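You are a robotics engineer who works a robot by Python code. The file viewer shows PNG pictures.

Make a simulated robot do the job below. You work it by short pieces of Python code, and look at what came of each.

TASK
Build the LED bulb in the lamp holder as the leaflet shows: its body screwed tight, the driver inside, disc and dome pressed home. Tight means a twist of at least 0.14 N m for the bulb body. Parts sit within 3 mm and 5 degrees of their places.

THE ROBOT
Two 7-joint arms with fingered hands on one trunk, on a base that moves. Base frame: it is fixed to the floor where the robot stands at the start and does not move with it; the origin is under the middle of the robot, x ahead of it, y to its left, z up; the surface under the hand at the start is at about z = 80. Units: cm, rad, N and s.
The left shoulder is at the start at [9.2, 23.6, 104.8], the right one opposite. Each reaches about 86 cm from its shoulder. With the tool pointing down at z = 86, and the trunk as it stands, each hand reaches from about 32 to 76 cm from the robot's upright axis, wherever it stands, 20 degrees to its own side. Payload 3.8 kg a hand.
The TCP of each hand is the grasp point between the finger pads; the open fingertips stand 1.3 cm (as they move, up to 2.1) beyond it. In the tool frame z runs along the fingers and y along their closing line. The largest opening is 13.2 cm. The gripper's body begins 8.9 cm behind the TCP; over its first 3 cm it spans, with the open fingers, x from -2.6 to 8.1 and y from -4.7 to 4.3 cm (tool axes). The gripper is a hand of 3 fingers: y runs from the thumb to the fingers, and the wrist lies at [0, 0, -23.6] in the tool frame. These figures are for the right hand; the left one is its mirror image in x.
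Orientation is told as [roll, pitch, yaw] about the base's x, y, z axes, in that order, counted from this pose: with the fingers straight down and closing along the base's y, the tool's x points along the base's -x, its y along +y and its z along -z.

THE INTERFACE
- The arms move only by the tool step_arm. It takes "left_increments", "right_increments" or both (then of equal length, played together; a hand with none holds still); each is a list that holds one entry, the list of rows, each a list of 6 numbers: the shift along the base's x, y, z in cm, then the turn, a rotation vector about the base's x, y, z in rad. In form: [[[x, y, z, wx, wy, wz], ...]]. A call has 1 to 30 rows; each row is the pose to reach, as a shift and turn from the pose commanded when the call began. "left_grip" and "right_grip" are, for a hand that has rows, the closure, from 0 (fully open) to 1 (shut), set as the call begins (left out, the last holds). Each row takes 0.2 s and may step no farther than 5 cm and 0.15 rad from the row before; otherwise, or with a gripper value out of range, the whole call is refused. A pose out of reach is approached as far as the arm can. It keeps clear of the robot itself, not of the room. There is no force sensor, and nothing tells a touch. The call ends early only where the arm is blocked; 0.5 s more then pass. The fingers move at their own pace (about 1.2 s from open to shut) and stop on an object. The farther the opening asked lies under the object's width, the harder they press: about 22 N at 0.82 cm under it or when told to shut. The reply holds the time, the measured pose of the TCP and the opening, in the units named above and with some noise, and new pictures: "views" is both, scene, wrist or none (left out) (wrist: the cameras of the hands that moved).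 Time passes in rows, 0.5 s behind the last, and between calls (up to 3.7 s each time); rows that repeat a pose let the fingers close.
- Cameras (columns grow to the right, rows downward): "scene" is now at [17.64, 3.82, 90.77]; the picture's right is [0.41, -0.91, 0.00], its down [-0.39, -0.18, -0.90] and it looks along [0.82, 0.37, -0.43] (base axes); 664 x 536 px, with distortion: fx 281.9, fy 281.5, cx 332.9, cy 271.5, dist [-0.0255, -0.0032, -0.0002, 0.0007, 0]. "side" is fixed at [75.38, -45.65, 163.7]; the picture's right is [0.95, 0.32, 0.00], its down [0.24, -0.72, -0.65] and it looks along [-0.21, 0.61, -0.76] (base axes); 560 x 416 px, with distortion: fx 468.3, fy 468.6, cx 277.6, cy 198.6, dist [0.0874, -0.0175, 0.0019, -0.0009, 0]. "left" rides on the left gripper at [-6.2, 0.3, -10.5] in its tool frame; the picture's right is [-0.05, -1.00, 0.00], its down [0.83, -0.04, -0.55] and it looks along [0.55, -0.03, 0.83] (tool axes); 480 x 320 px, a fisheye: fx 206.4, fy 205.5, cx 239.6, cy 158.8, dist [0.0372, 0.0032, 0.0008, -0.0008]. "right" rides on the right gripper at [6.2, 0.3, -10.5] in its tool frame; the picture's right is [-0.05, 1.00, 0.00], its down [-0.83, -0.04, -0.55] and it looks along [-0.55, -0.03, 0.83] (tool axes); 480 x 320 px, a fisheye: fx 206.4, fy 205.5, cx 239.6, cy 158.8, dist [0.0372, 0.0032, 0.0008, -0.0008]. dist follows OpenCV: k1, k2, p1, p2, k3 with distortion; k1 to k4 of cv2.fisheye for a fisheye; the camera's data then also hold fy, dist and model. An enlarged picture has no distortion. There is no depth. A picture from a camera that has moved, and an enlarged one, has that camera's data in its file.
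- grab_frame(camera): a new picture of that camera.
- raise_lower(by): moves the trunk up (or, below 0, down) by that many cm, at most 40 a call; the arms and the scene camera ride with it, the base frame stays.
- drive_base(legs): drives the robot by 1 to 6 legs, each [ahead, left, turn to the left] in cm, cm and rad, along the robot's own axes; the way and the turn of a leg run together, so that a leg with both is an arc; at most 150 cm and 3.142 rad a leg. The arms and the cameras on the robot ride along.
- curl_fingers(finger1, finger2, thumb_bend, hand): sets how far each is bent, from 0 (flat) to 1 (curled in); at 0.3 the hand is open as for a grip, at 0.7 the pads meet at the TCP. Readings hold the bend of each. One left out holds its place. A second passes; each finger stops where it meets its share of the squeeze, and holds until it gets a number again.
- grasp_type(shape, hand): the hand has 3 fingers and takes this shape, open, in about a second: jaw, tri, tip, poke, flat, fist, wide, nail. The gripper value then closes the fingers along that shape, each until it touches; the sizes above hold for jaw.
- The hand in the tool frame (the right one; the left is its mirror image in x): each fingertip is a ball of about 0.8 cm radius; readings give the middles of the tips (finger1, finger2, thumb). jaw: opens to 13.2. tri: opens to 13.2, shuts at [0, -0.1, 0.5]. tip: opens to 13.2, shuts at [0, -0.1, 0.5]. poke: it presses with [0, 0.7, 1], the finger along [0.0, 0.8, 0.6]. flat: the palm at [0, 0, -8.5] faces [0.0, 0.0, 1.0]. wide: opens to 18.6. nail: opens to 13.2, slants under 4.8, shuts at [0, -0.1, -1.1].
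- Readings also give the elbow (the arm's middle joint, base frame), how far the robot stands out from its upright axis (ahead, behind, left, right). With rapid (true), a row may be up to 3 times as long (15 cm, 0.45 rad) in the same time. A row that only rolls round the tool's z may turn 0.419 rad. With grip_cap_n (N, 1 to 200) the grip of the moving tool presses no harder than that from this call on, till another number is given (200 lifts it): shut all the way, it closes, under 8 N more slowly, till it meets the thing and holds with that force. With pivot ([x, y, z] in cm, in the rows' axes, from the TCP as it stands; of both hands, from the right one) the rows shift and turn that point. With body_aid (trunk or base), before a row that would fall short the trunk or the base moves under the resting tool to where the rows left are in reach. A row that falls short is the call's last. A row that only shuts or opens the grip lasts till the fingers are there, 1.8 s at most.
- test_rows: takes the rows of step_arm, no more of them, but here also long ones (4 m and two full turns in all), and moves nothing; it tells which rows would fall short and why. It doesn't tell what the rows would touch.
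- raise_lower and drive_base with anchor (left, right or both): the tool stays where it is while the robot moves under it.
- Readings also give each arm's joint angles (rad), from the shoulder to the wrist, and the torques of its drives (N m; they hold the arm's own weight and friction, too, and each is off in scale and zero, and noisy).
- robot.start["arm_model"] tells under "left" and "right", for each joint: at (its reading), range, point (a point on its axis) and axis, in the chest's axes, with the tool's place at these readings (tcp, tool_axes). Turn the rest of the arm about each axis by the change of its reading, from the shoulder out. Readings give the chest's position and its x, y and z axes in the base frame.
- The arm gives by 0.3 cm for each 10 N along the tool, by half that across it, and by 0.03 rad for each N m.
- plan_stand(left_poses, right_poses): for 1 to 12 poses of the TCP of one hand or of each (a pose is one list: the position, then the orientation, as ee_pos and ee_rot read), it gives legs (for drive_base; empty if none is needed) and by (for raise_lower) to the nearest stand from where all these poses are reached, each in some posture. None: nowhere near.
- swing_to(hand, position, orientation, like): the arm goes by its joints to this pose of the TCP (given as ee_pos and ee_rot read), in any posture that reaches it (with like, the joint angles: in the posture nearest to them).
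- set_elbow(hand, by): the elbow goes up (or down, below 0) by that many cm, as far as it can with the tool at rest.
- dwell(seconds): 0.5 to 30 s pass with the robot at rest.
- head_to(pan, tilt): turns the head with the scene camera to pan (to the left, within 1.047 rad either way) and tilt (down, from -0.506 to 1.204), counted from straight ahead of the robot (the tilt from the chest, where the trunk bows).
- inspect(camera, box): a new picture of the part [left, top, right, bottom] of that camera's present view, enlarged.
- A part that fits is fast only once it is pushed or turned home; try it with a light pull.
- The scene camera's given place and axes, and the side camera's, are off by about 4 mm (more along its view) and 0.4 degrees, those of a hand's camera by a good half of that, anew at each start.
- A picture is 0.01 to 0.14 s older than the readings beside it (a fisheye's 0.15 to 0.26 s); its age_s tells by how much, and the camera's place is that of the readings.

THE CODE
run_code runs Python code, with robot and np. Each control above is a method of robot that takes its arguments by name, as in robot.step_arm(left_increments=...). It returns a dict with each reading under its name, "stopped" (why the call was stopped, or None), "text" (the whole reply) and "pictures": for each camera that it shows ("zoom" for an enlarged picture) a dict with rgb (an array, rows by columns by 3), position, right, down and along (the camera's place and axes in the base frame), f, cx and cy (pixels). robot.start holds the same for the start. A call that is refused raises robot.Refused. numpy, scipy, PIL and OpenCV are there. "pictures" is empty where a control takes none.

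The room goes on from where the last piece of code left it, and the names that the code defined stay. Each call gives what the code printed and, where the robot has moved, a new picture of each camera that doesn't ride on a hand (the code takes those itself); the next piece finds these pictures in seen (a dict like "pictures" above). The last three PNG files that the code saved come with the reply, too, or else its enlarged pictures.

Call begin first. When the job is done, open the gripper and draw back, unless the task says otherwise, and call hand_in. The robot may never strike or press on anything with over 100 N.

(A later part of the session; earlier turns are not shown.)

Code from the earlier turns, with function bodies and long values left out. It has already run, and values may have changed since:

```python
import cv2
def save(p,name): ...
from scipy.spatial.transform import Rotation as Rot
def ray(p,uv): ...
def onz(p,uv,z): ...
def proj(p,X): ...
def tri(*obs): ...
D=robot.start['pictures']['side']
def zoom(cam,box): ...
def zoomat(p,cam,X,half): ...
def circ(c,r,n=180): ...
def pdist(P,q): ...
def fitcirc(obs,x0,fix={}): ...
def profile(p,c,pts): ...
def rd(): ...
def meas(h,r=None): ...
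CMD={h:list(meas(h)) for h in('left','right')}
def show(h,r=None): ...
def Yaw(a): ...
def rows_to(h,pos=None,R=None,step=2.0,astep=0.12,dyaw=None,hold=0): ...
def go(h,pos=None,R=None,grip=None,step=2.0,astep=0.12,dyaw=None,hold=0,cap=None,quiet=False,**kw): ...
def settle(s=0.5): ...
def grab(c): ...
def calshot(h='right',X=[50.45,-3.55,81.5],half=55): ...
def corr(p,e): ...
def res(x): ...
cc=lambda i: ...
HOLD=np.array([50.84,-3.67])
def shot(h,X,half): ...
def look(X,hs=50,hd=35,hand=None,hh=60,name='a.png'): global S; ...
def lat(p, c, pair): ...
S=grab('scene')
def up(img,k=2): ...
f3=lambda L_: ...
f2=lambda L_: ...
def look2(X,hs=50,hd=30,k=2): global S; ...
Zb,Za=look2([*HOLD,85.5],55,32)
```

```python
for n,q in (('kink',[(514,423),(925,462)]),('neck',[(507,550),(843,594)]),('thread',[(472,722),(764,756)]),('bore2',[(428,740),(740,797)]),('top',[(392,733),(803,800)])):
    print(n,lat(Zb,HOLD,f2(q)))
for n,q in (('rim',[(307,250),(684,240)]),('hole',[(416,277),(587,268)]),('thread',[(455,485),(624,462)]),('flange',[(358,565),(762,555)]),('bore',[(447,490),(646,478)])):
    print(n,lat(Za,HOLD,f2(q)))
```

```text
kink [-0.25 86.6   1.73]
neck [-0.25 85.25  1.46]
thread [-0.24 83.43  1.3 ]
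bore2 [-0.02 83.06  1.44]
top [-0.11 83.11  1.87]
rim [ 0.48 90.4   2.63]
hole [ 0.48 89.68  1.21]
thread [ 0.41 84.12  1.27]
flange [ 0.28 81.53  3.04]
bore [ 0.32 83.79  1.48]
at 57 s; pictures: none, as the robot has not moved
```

```python
HX=np.array([50.68,-3.52])
go('right',[*HX,89.7],hold=1)
for z in (89.4,89.1,88.8):
    r=go('right',[*HX,z],step=0.15,hold=1);print(r['right_fingertips'])
Zb,Za=look2([*HOLD,85.5],55,32)
```

```text
right t 57.1 pos [50.73 -3.43 89.72] rot [0.016, -0.018, 2.501] w 4.42 q [ 2.03  0.78 -1.19  1.62  1.68 -1.7  -2.77] tq [17.15  5.02  5.69  0.58 -0.11  0.11  0.02] stop None
right t 57.8 pos [50.67 -3.58 89.42] rot [0.016, -0.018, 2.499] w 4.42 q [ 2.03  0.78 -1.19  1.62  1.67 -1.7  -2.77] tq [15.65  4.78  5.98  0.69 -0.11  0.2   0.02] stop None
[[1.21, 3.07, 0.48], [-1.2, 3.02, 0.48], [0.0, -3.2, 0.36]]
right t 58.5 pos [50.72 -3.53 89.12] rot [0.016, -0.018, 2.499] w 4.42 q [ 2.02  0.78 -1.19  1.62  1.67 -1.69 -2.77] tq [16.53  4.53  5.94  1.02 -0.16  0.31  0.13] stop None
[[1.21, 3.07, 0.48], [-1.2, 3.02, 0.48], [0.0, -3.2, 0.36]]
right t 59.3 pos [50.77 -3.51 88.92] rot [0.018, -0.018, 2.499] w 4.42 q [ 2.02  0.78 -1.19  1.62  1.67 -1.69 -2.77] tq [16.3   3.43  6.08  0.96  0.16  0.68  0.05] stop None
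[[1.21, 3.07, 0.48], [-1.2, 3.02, 0.48], [0.0, -3.2, 0.36]]
at 59 s; pictures: scene, side, a.png, b.png
```

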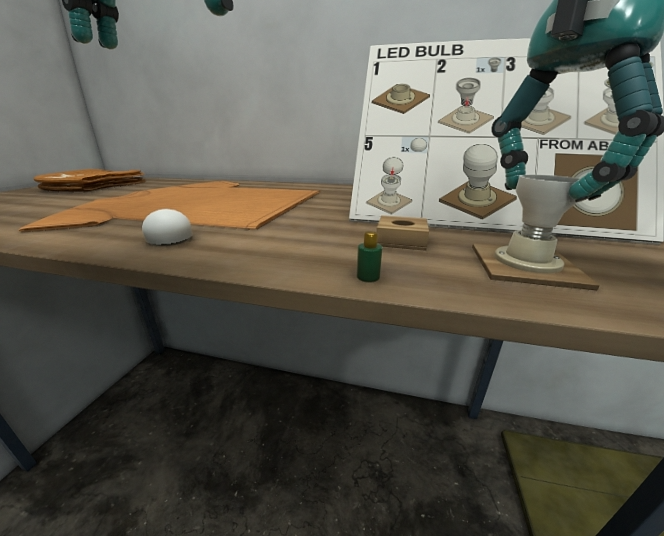

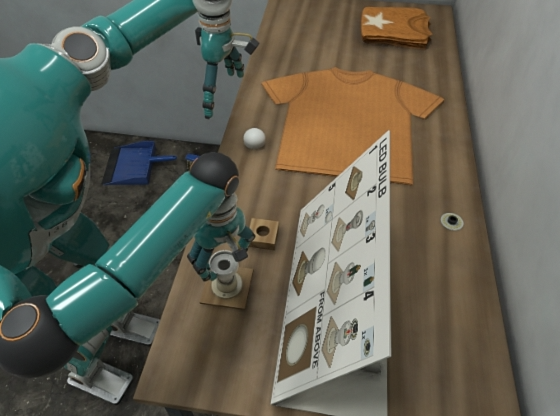

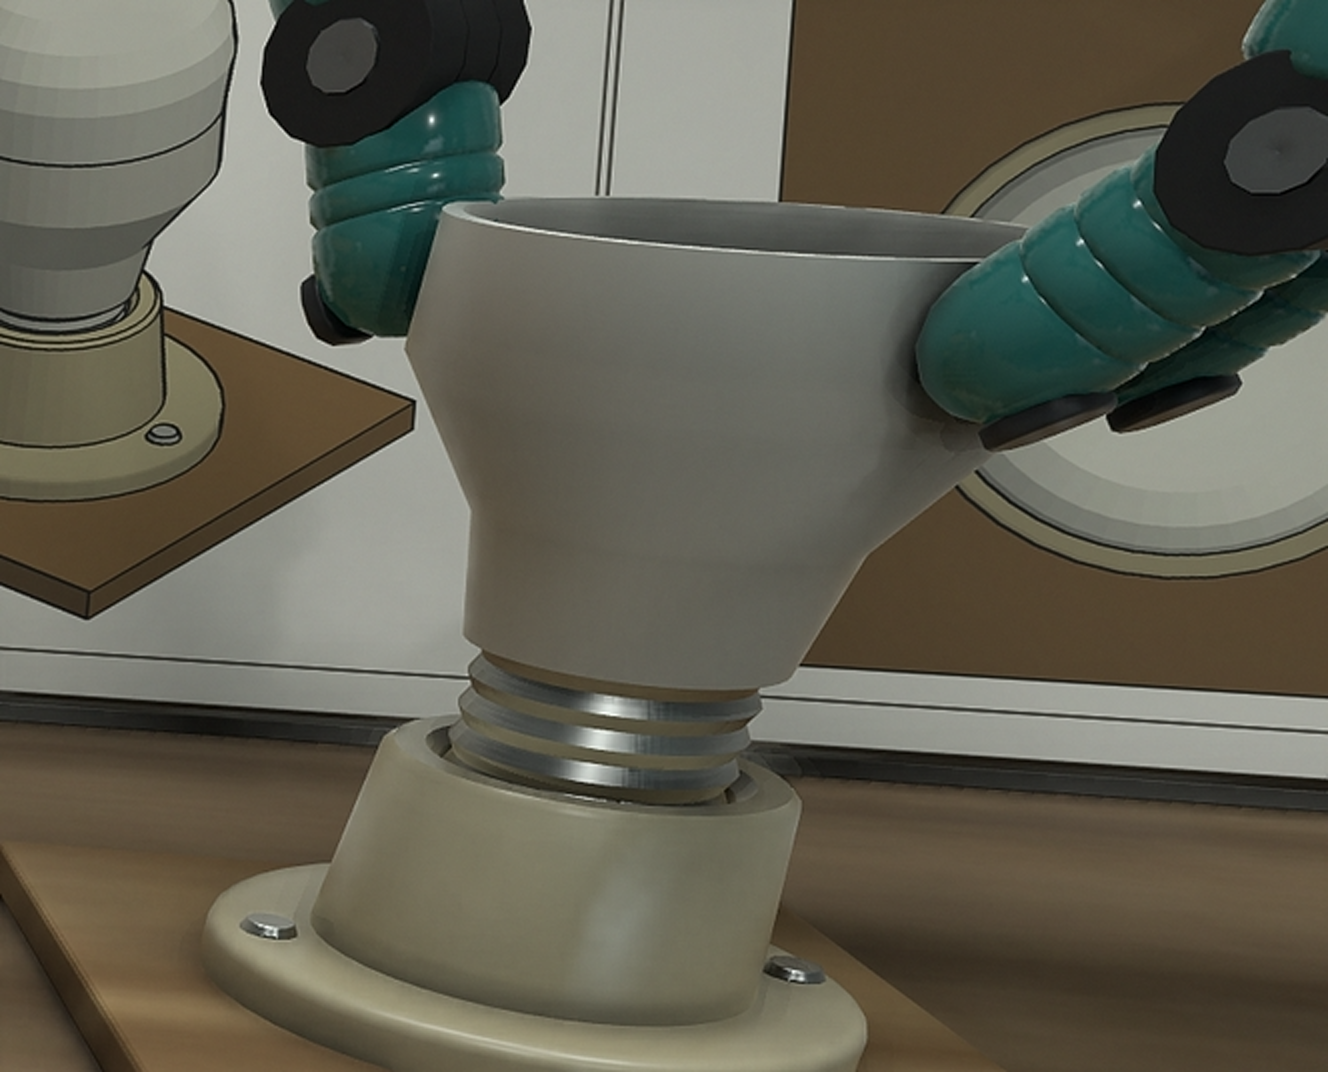

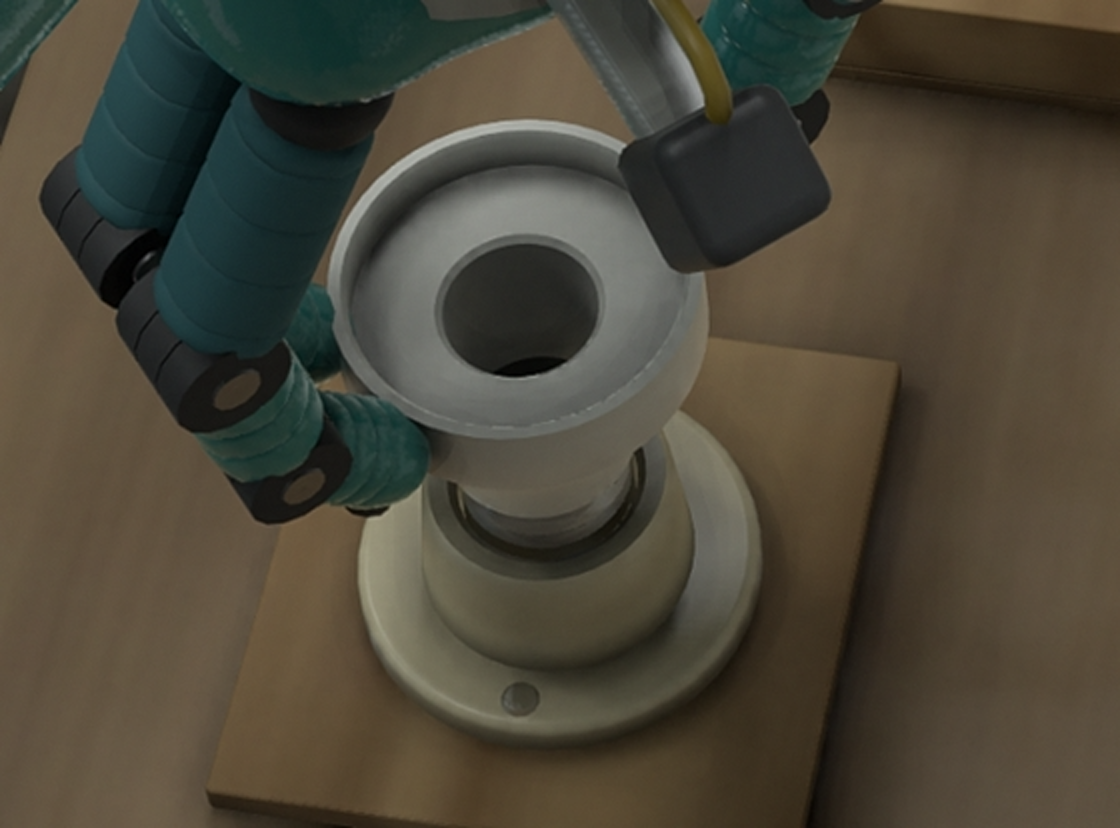

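```python
print(lat(Zb,HOLD,f2([(465,637),(795,677)])))
def screw(total,n,dz,lim=0.35):
    for i in range(n):
        r=go('right',CMD['right'][0]+[0,0,-dz/n],dyaw=-total/n,astep=0.13,quiet=True)
        p,R=meas('right');e=(R*CMD['right'][1].inv()).as_rotvec()
        print('%.2f'%CMD['right'][0][2],p,'err mrad',np.round(e*1000),'q7',r['right_joint angles'][6],'tq',np.array(r['right_joint torques']),'w',r['right_gripper_width'])
        if r['stopped'] or abs(r['right_joint torques'][6])>lim: print('limit');break
screw(2.5,5,0.15)
Zb,Za=look2([*HOLD,85.5],55,32)
```

```text
[-0.13 84.32  1.46]
88.77 [50.8  -3.54 88.89] err mrad [ 1. -0. -1.] q7 -2.272 tq [16.07  4.8   6.18  1.39  0.09  0.63  0.06] w 4.42
88.74 [50.76 -3.72 88.77] err mrad [-1.  1.  1.] q7 -1.772 tq [16.5   3.88  5.65  1.89  0.76  0.46  0.08] w 4.45
88.71 [50.77 -3.73 88.75] err mrad [-4. -1.  1.] q7 -1.265 tq [16.    2.36  6.26  1.9   0.84  0.92  0.1 ] w 4.44
88.68 [50.75 -3.73 88.7 ] err mrad [-2. -7. -4.] q7 -0.75 tq [15.61  3.33  6.32  1.61  0.5   1.15  0.07] w 4.44
88.65 [50.73 -3.71 88.67] err mrad [-4. -6. -2.] q7 -0.244 tq [16.22  2.53  6.72  1.04  0.79  1.34  0.09] w 4.49
at 65 s; pictures: scene, side, a.png, b.png
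```

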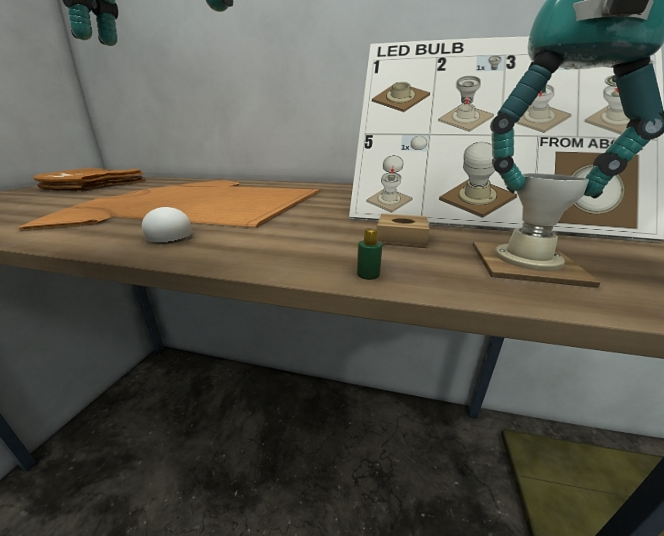

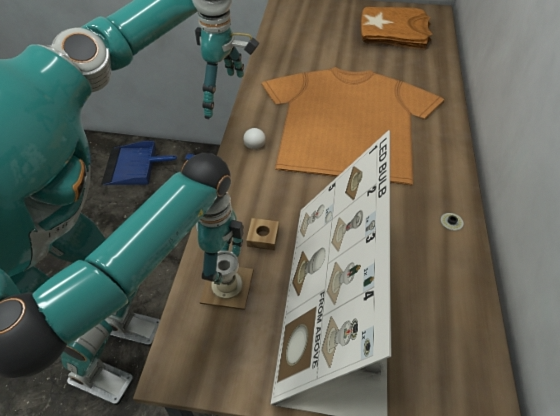

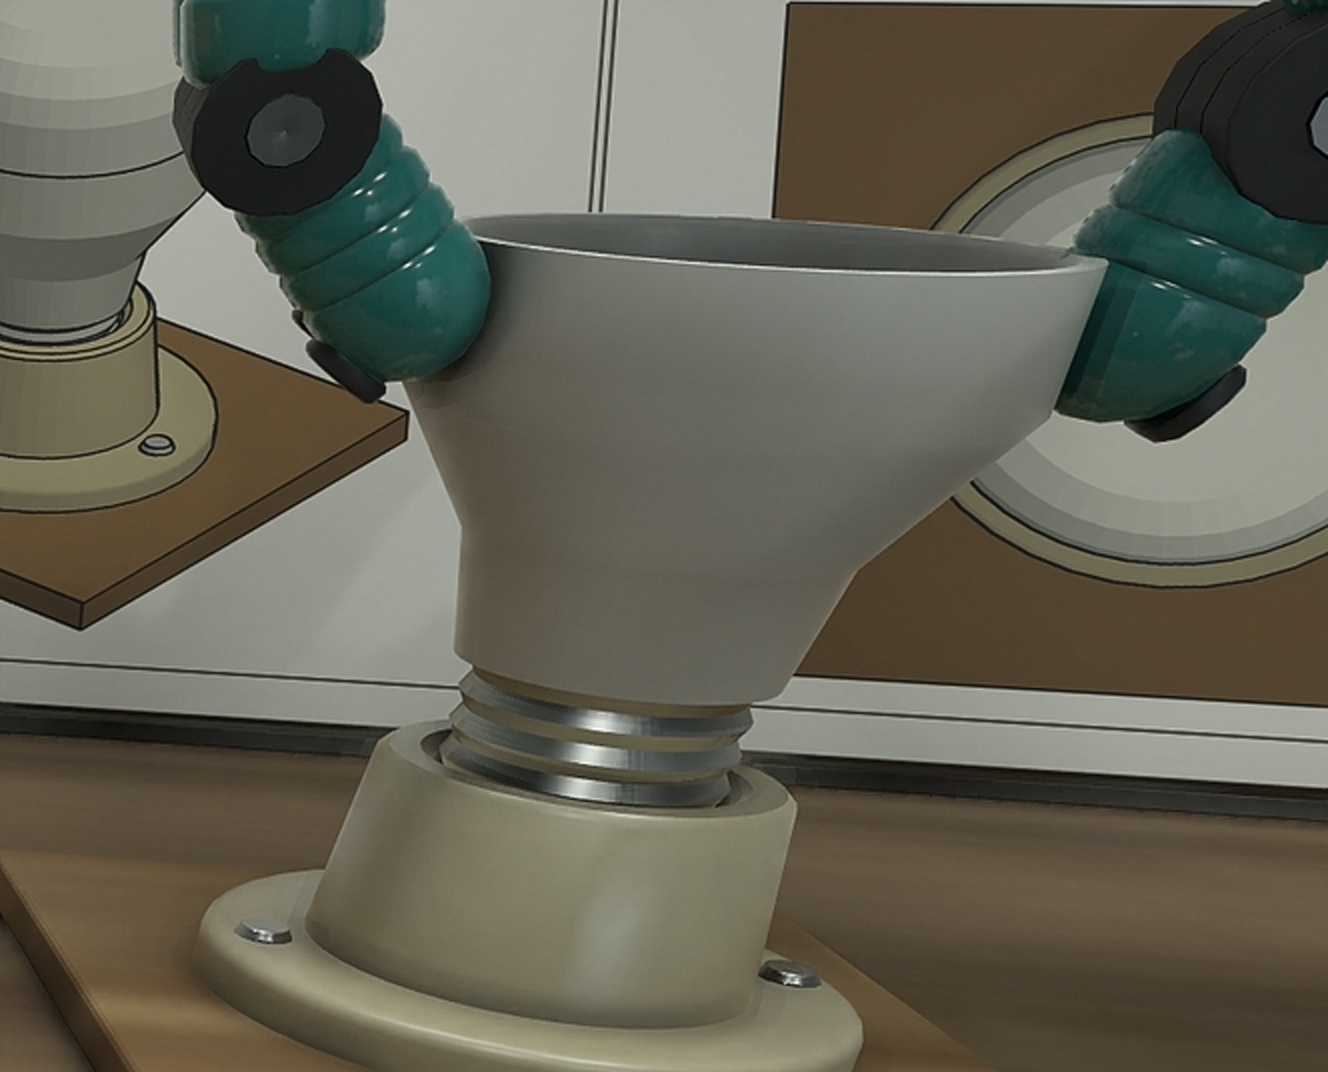

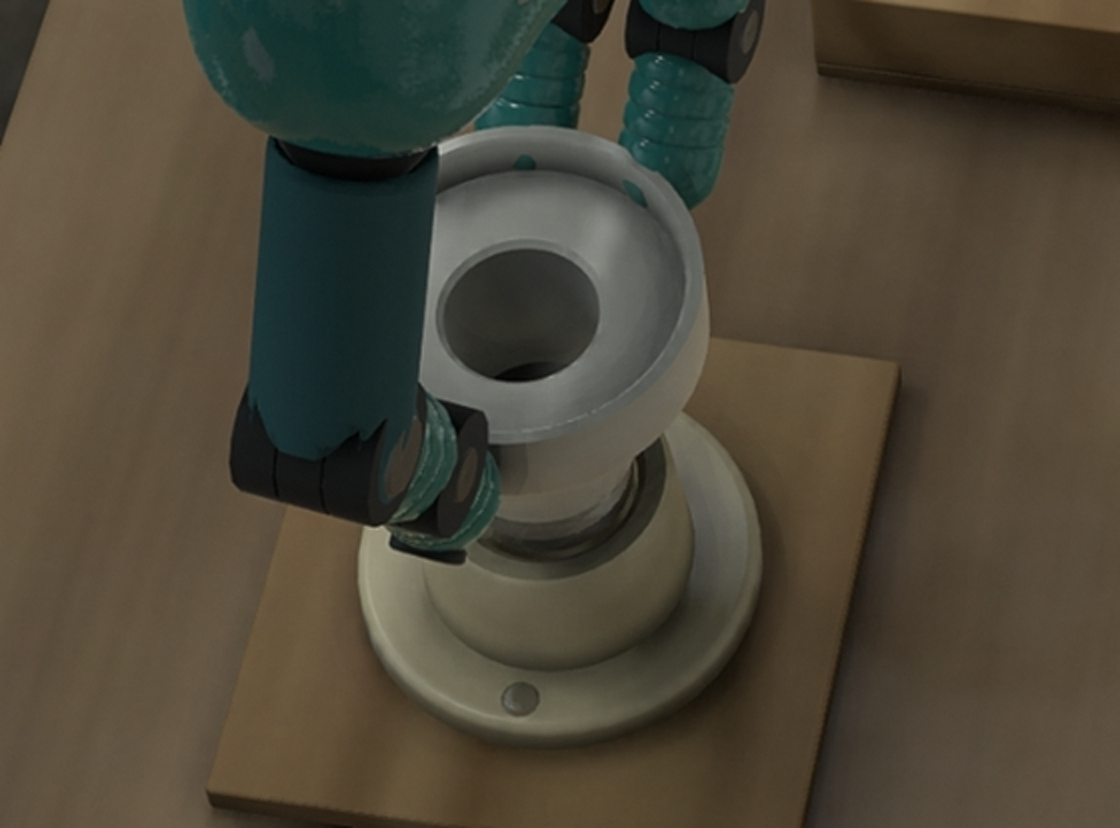

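```python
print(lat(Zb,HOLD,f2([(456,652),(782,695)])))
HX=np.array([50.8,-3.72])
go('right',[*HX,88.65],hold=1)
screw(2.8,5,0.16)
Zb,Za=look2([*HOLD,85.5],55,32)
```

```text
[-0.11 84.17  1.45]
right t 65.4 pos [50.74 -3.76 88.69] rot [0.015, -0.024, 0.001] w 4.49 q [ 2.09  0.83 -1.29  1.69  1.69 -1.59 -0.25] tq [16.18  4.26  6.89  1.06  0.24  0.75  0.01] stop None
88.62 [50.74 -3.9  88.61] err mrad [ 3. -4. -7.] q7 0.321 tq [16.75  5.4   5.91  0.18 -0.23  0.46  0.11] w 4.5
88.59 [50.69 -3.9  88.61] err mrad [-4. -4. -6.] q7 0.883 tq [17.8   5.14  7.09  0.4  -0.2   0.65  0.1 ] w 4.5
88.55 [50.7  -3.73 88.47] err mrad [-3. -3.  2.] q7 1.428 tq [17.38  4.82  6.6  -1.   -0.83  0.78  0.11] w 4.5
88.52 [50.68 -3.7  88.44] err mrad [-4. -1.  4.] q7 1.974 tq [17.49  4.76  6.12 -0.66 -0.61  0.52  0.1 ] w 4.5
88.49 [50.72 -3.73 88.55] err mrad [-1. -3. -1.] q7 2.522 tq [17.09  5.7   6.12 -1.36 -1.03  0.31  0.08] w 4.5
at 72 s; pictures: scene, side, a.png, b.png
```

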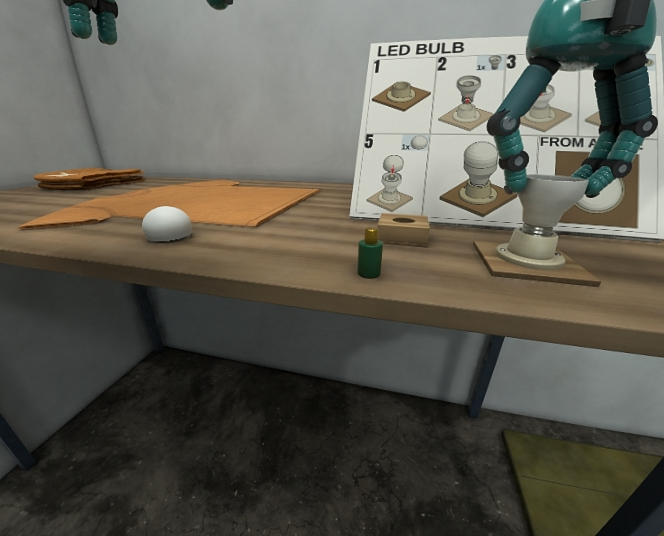

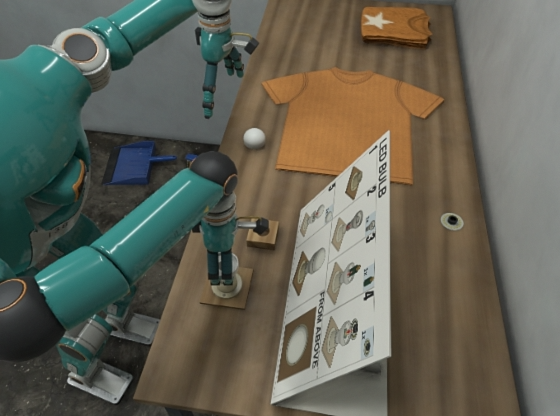

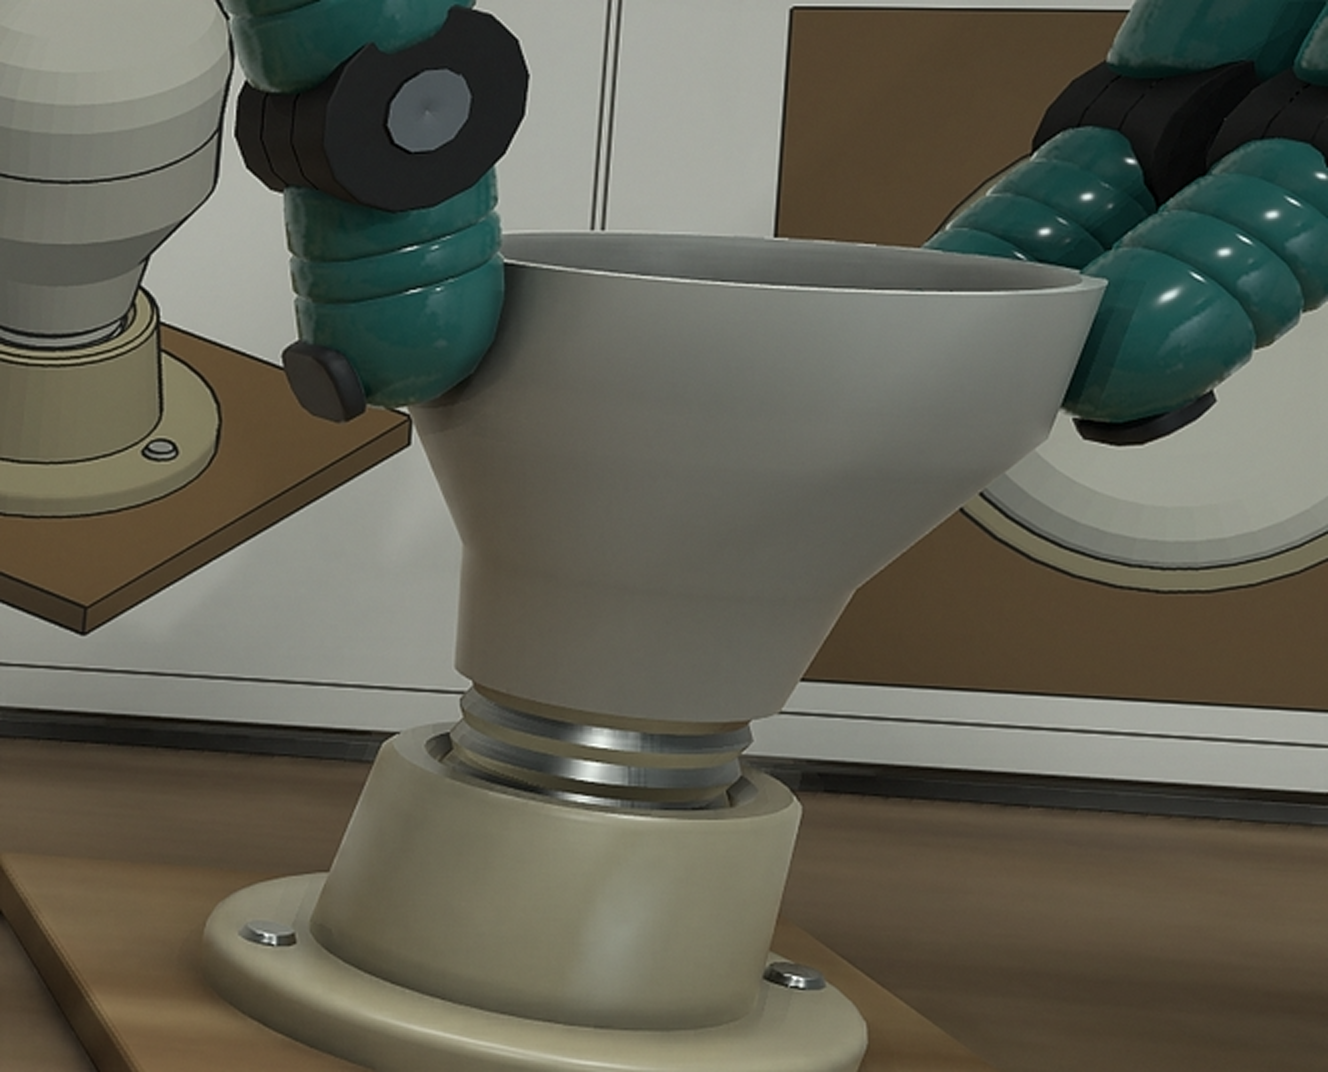

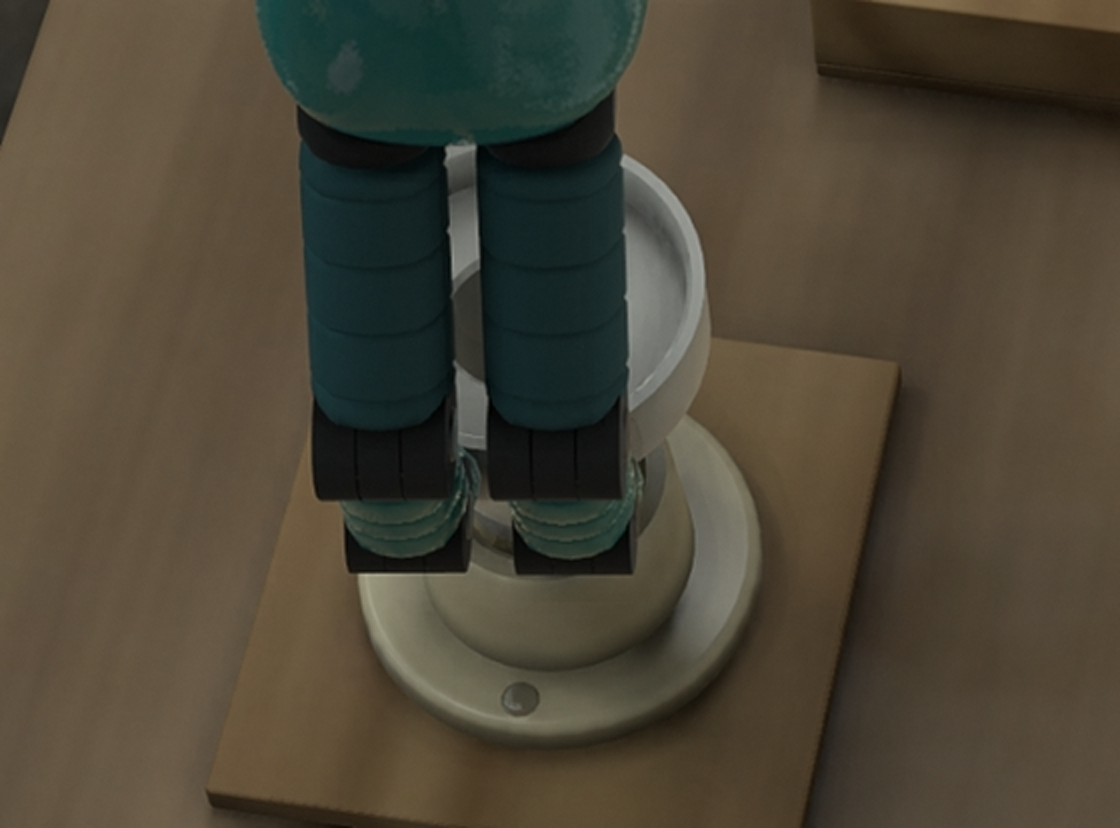

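```python
print(lat(Zb,HOLD,f2([(456,668),(781,712)])))
go('right',grip=0.4,hold=5)
go('right',[50.78,-3.72,88.5],Yaw(-2.8),quiet=True)
go('right',dyaw=5.3,astep=0.3)
r=go('right',grip=1.0,cap=18,hold=7);print(r['right_fingertips'])
screw(5.3,10,0.30)
Zb,Za=look2([*HOLD,85.5],55,32)
```

```text
[-0.1  84.01  1.45]
right t 74.4 pos [50.83 -3.78 88.51] rot [0.016, -0.022, -2.803] w 7.88 q [ 2.17  0.81 -1.41  1.63  1.77 -1.56  2.52] tq [16.45  4.85  5.78 -0.27 -0.14  0.13  0.05] stop None
right t 79.5 pos [50.73 -3.66 88.51] rot [0.0, -0.003, 2.503] w 7.89 q [ 2.02  0.79 -1.18  1.66  1.65 -1.69 -2.76] tq [15.74  4.3   6.02  0.47 -0.15  0.13  0.02] stop None
right t 82.6 pos [50.76 -3.66 88.47] rot [0.001, -0.004, 2.498] w 4.6 q [ 2.02  0.79 -1.19  1.65  1.65 -1.69 -2.75] tq [16.61  5.24  6.22  1.1   0.15  0.08  0.01] stop None
[[1.17, 2.96, 0.49], [-1.14, 3.15, 0.46], [-0.01, -3.35, 0.45]]
88.47 [50.75 -3.81 88.41] err mrad [-0.  3. -4.] q7 -2.224 tq [16.27  3.5   6.6   1.34  0.17  0.77  0.1 ] w 4.6
88.44 [50.72 -3.86 88.39] err mrad [ 2. -1. -2.] q7 -1.695 tq [16.43  5.28  6.59  0.63 -0.09  0.33  0.09] w 4.6
88.41 [50.72 -3.82 88.39] err mrad [ 4.  3. -2.] q7 -1.162 tq [17.38  4.87  6.56 -0.27 -0.38  0.37  0.1 ] w 4.6
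88.38 [50.71 -3.79 88.35] err mrad [ 3. -3. -2.] q7 -0.63 tq [16.78  5.37  6.07 -0.52 -0.9   0.23 -0.01] w 4.6
88.35 [50.68 -3.7  88.3 ] err mrad [-3.  1. -3.] q7 -0.101 tq [17.13  5.75  6.8  -0.18 -0.64  0.81  0.09] w 4.6
88.32 [50.67 -3.69 88.25] err mrad [ 1.  0. -5.] q7 0.424 tq [16.77  6.39  5.8  -0.39 -0.48 -0.21  0.05] w 4.6
88.29 [50.67 -3.76 88.32] err mrad [-1. -3. -3.] q7 0.953 tq [16.82  6.82  5.17 -0.04 -0.57 -0.28  0.13] w 4.6
88.26 [50.7  -3.72 88.31] err mrad [0. 3. 4.] q7 1.473 tq [17.45  5.68  5.8  -0.12 -0.34 -0.19  0.14] w 4.6
88.23 [50.72 -3.67 88.15] err mrad [ 3. -1.  3.] q7 2.0 tq [17.28  7.21  5.7   0.11 -0.34 -0.63  0.05] w 4.6
88.20 [50.77 -3.67 88.15] err mrad [ 0. -1. -0.] q7 2.527 tq [18.17  5.11  7.37 -0.6  -0.2   0.04  0.02] w 4.6
at 97 s; pictures: scene, side, a.png, b.png
```

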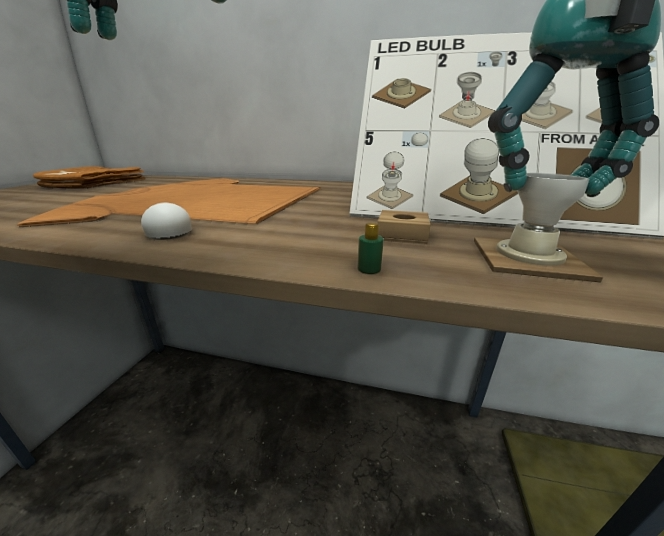

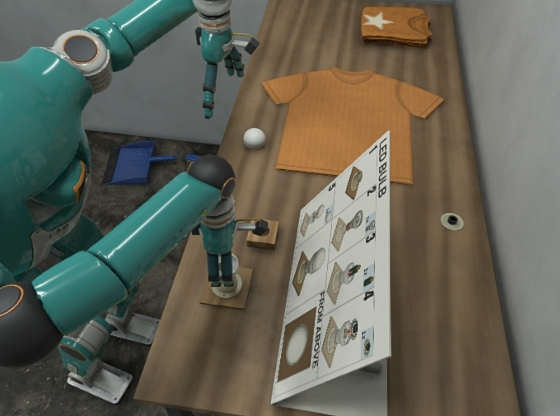

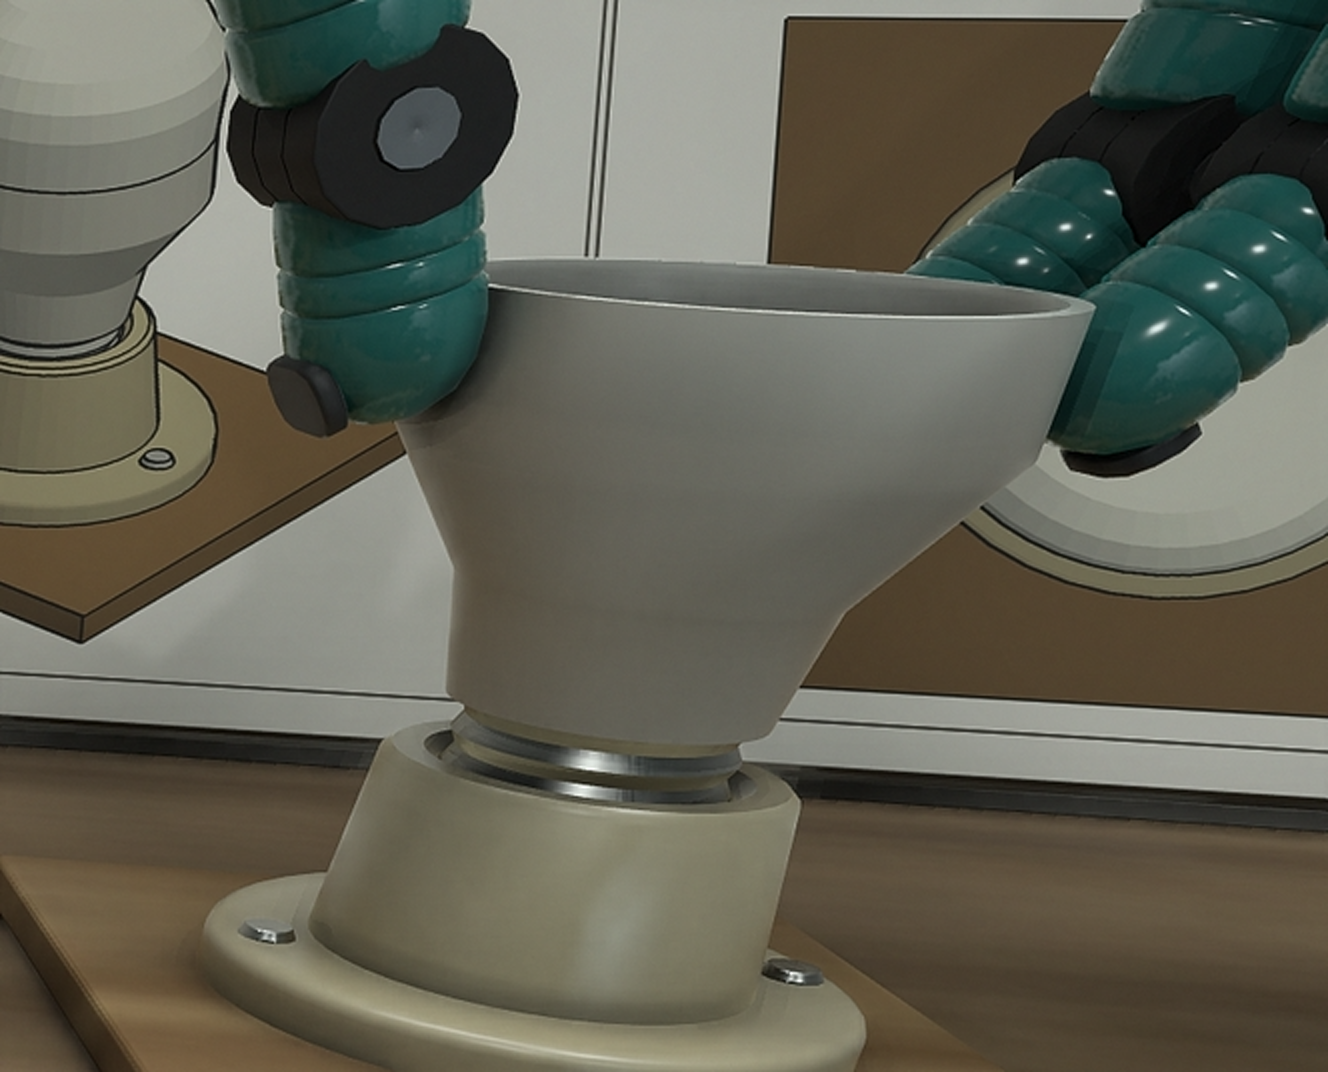

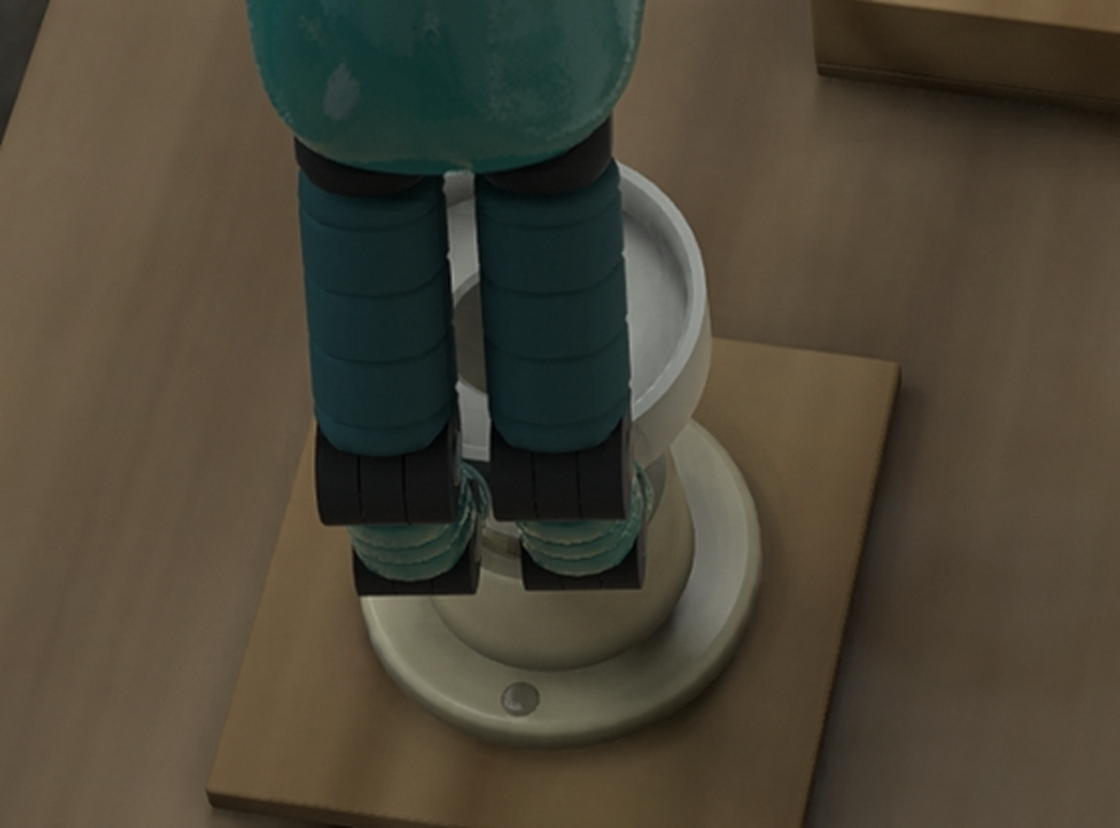

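```python
print(lat(Zb,HOLD,f2([(448,692),(771,733)])))
go('right',grip=0.4,hold=5,quiet=True)
go('right',[50.76,-3.72,88.25],dyaw=5.3,astep=0.3)
def tq7(n=6):
    v=[]
    for i in range(n): v.append(settle()['right_joint torques'][6])
    return np.mean(v),np.std(v)
print('free',tq7(8))
r=go('right',grip=1.0,cap=9,hold=8);print(r['right_fingertips'])
screw(5.2,26,0.30,lim=0.21)
print(tq7())
Zb,Za=look2([*HOLD,85.5],55,32)
```

```text
[-0.11 83.72  1.44]
right t 104.2 pos [50.8  -3.76 88.08] rot [0.002, -0.002, 2.498] w 7.82 q [ 2.03  0.8  -1.18  1.66  1.65 -1.69 -2.75] tq [16.94  4.78  5.96  0.61  0.    0.04 -0.01] stop None
free (np.float64(0.0325), np.float64(0.01713913650100261))
right t 111.6 pos [50.69 -3.67 88.21] rot [0.0, -0.002, 2.496] w 4.62 q [ 2.03  0.8  -1.18  1.66  1.65 -1.69 -2.75] tq [16.41  4.95  5.87  0.7   0.06 -0.1   0.07] stop None
[[1.15, 3.11, 0.54], [-1.15, 3.15, 0.48], [-0.01, -3.29, 0.46]]
88.24 [50.71 -3.66 88.2 ] err mrad [ 3.  3. -1.] q7 -2.55 tq [15.73  5.3   5.51  1.14 -0.07  0.14  0.14] w 4.62
88.23 [50.72 -3.67 88.19] err mrad [ 3.  2. -4.] q7 -2.347 tq [15.87  5.37  6.26  0.4  -0.13  0.14  0.07] w 4.62
88.22 [50.72 -3.68 88.18] err mrad [ 3. -1. -2.] q7 -2.149 tq [15.84  5.63  6.02  0.67 -0.15  0.24  0.13] w 4.62
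88.20 [50.73 -3.69 88.18] err mrad [ 1. -2. -3.] q7 -1.948 tq [16.32  5.27  6.21  0.74 -0.14  0.14  0.1 ] w 4.62
88.19 [50.77 -3.71 88.25] err mrad [ 1. -2. -0.] q7 -1.751 tq [16.62  5.44  5.97  0.86 -0.21  0.22  0.17] w 4.62
88.18 [50.76 -3.72 88.25] err mrad [ 2. -1. -2.] q7 -1.548 tq [15.91  5.06  6.22  0.8  -0.23  0.22  0.1 ] w 4.62
88.17 [50.79 -3.73 88.23] err mrad [ 1. -3. -1.] q7 -1.351 tq [16.45  5.29  6.14  0.07 -0.44  0.55  0.11] w 4.62
88.16 [50.76 -3.72 88.22] err mrad [-0. -2. -2.] q7 -1.148 tq [16.01  3.83  6.13  0.28  0.13  0.6   0.05] w 4.62
88.15 [50.75 -3.75 88.23] err mrad [-2. -1. -3.] q7 -0.948 tq [16.7   5.28  6.54  0.77 -0.07  0.41  0.09] w 4.62
88.13 [50.74 -3.76 88.2 ] err mrad [-4. -2. -4.] q7 -0.749 tq [15.8   4.89  5.65  0.68 -0.22  0.35  0.13] w 4.62
88.12 [50.84 -3.73 88.11] err mrad [-4. -1. -4.] q7 -0.552 tq [17.32  5.    6.2  -0.01 -0.71  0.58  0.08] w 4.62
88.11 [50.82 -3.74 88.13] err mrad [-4. -0. -4.] q7 -0.351 tq [17.5   5.54  6.65 -0.18 -0.64  0.53  0.08] w 4.62
88.10 [50.69 -3.77 88.07] err mrad [-5. -0. -4.] q7 -0.148 tq [16.57  5.33  5.98  0.24 -0.2   0.34  0.07] w 4.62
88.09 [50.71 -3.77 88.05] err mrad [-0.  2. -2.] q7 0.044 tq [16.38  4.5   6.38 -0.1  -0.87  0.74  0.11] w 4.7
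88.08 [50.7  -3.77 88.06] err mrad [-2.  1. -3.] q7 0.246 tq [18.01  4.9   6.38 -0.43 -0.75  0.53  0.07] w 4.7
88.07 [50.65 -3.76 88.03] err mrad [ 0. -1. -4.] q7 0.447 tq [16.36  5.66  6.27  0.48 -0.22  0.19  0.03] w 4.7
88.05 [50.66 -3.75 88.02] err mrad [ 1. -1. -1.] q7 0.644 tq [16.92  5.57  5.9  -0.07 -0.69  0.61  0.11] w 4.7
88.04 [50.72 -3.76 87.99] err mrad [ 2. -4. -5.] q7 0.846 tq [16.99  5.74  5.8   0.56 -0.24  0.32  0.07] w 4.7
88.03 [50.73 -3.74 87.98] err mrad [ 1. -3. -0.] q7 1.044 tq [17.18  4.65  5.72 -0.7  -0.63  0.5   0.1 ] w 4.7
88.02 [50.73 -3.73 87.97] err mrad [-1. -2. -2.] q7 1.244 tq [16.99  4.97  6.19 -0.49 -0.7   0.52  0.11] w 4.7
88.01 [50.71 -3.72 87.96] err mrad [-4. -2. -4.] q7 1.447 tq [16.89  5.52  6.12 -0.02 -0.26  0.22  0.14] w 4.7
88.00 [50.72 -3.72 87.98] err mrad [-3.  1.  2.] q7 1.641 tq [17.11  6.22  6.59 -0.38 -0.42  0.13  0.06] w 4.7
87.98 [50.73 -3.72 88.  ] err mrad [-6. -0. -2.] q7 1.841 tq [16.47  5.88  6.95 -0.66 -0.92 -0.06  0.01] w 4.7
87.97 [50.73 -3.72 87.97] err mrad [-4.  1.  0.] q7 2.037 tq [17.5   7.17  5.86 -0.76 -0.6  -0.3   0.15] w 4.7
87.96 [50.76 -3.67 88.06] err mrad [-3.  2.  3.] q7 2.234 tq [16.95  5.25  5.3  -0.18 -0.38 -0.1   0.29] w 4.7
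limit
(np.float64(0.23833333333333337), np.float64(0.03975620147292189))
at 133 s; pictures: scene, side, a.png, b.png
```

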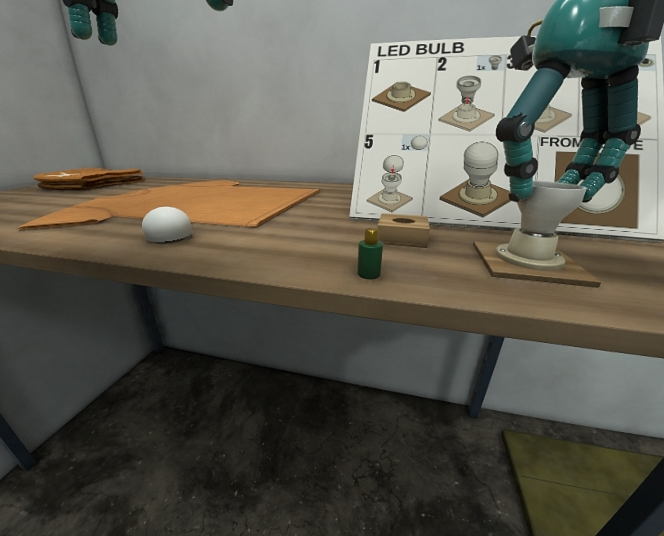

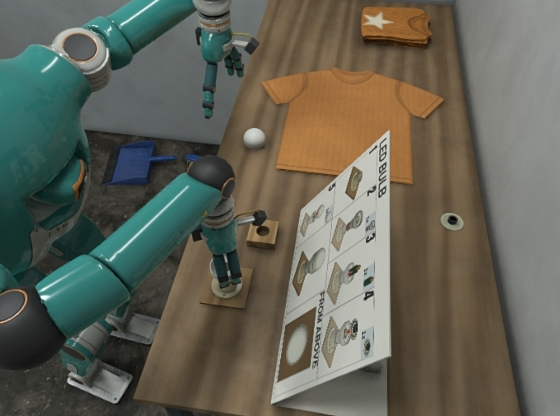

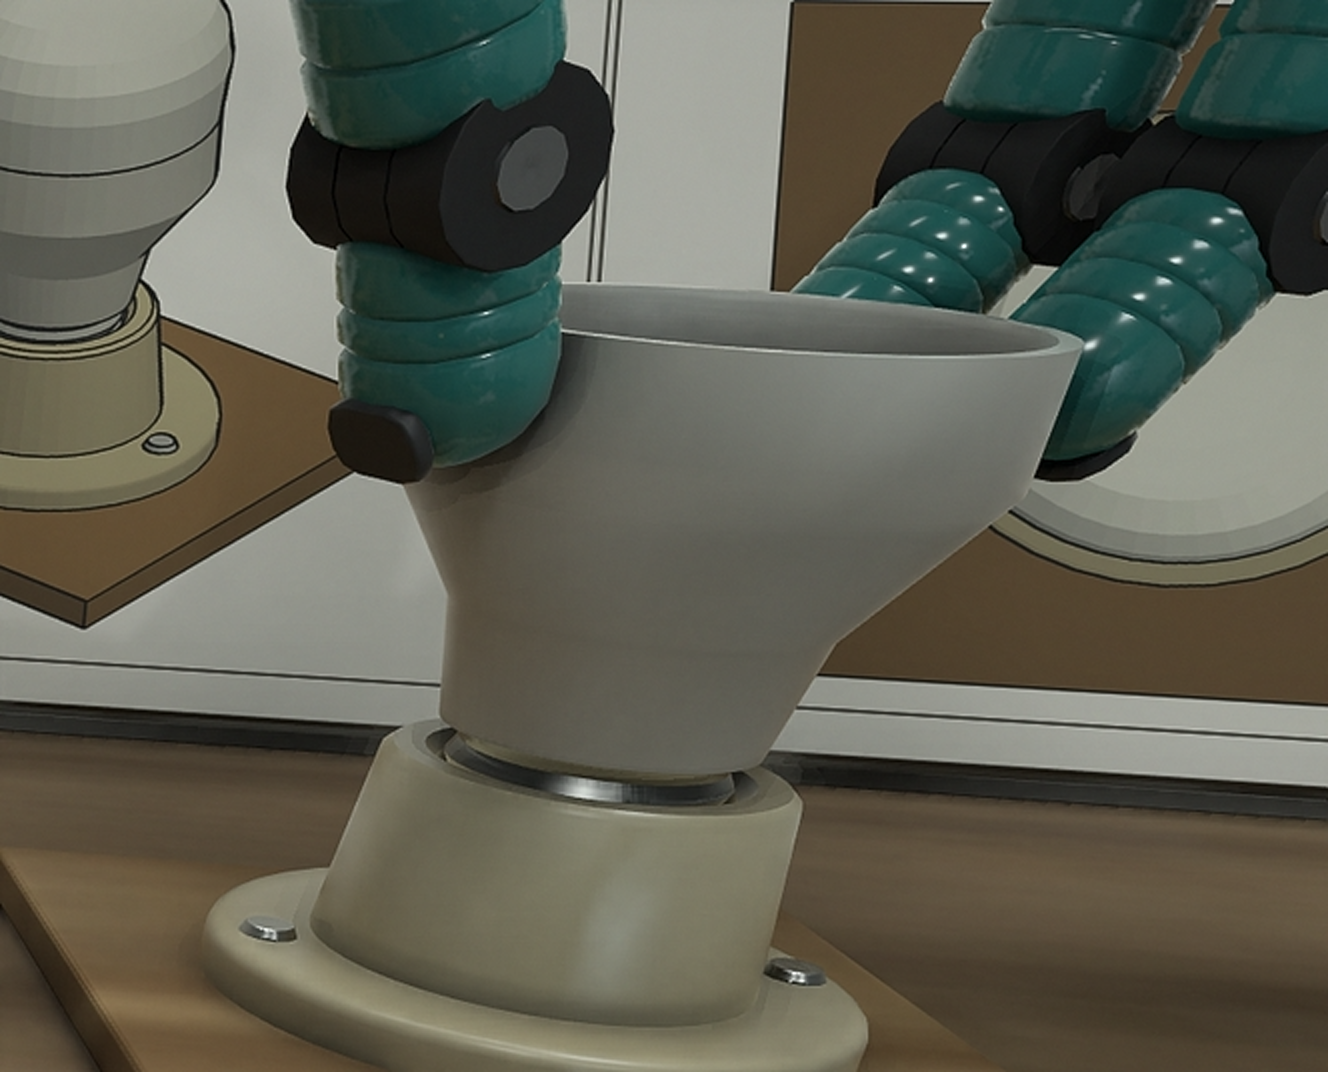

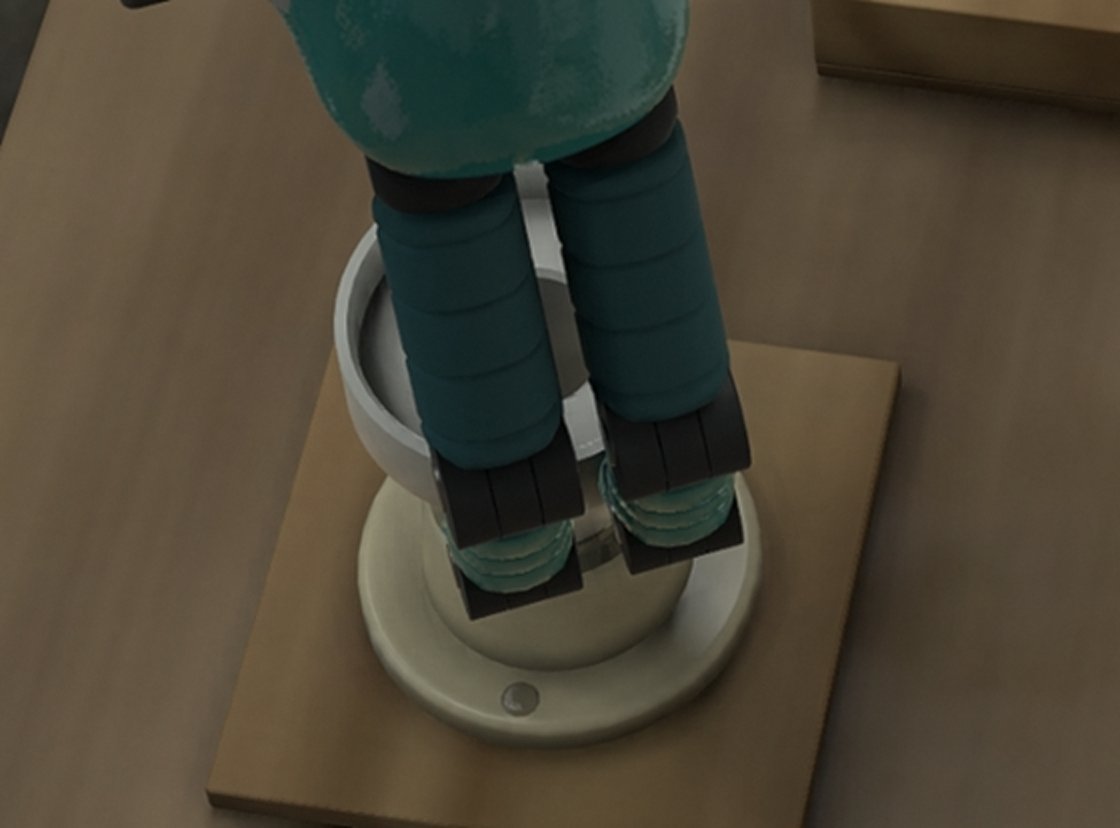

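```python
print(lat(Zb,HOLD,f2([(441,718),(762,764)])))
for i in range(5):
    r=go('right',dyaw=-0.05,quiet=True);t0=r['right_joint torques'][6]
    m=tq7(5);print(i,t0,m,rd()['right_joint angles'][6],rd()['right_fingertips'])
    if m[0]>0.34: break
```

```text
[-0.11 83.4   1.44]
0 0.26 (np.float64(0.262), np.float64(0.02785677655436824)) 2.278 [[1.15, 3.11, 0.54], [-1.15, 3.15, 0.48], [-0.03, -3.22, 0.39]]
1 0.32 (np.float64(0.27), np.float64(0.02449489742783177)) 2.332 [[1.15, 3.11, 0.54], [-1.15, 3.15, 0.48], [-0.03, -3.22, 0.39]]
2 0.28 (np.float64(0.312), np.float64(0.02712931993250106)) 2.377 [[1.15, 3.11, 0.54], [-1.15, 3.15, 0.48], [-0.03, -3.22, 0.39]]
3 0.3 (np.float64(0.29000000000000004), np.float64(0.030331501776206204)) 2.429 [[1.15, 3.11, 0.54], [-1.15, 3.15, 0.48], [-0.03, -3.22, 0.39]]
4 0.37 (np.float64(0.376), np.float64(0.02154065922853802)) 2.47 [[1.15, 3.11, 0.54], [-1.15, 3.15, 0.48], [-0.03, -3.22, 0.39]]
at 148 s; pictures: scene, side
```

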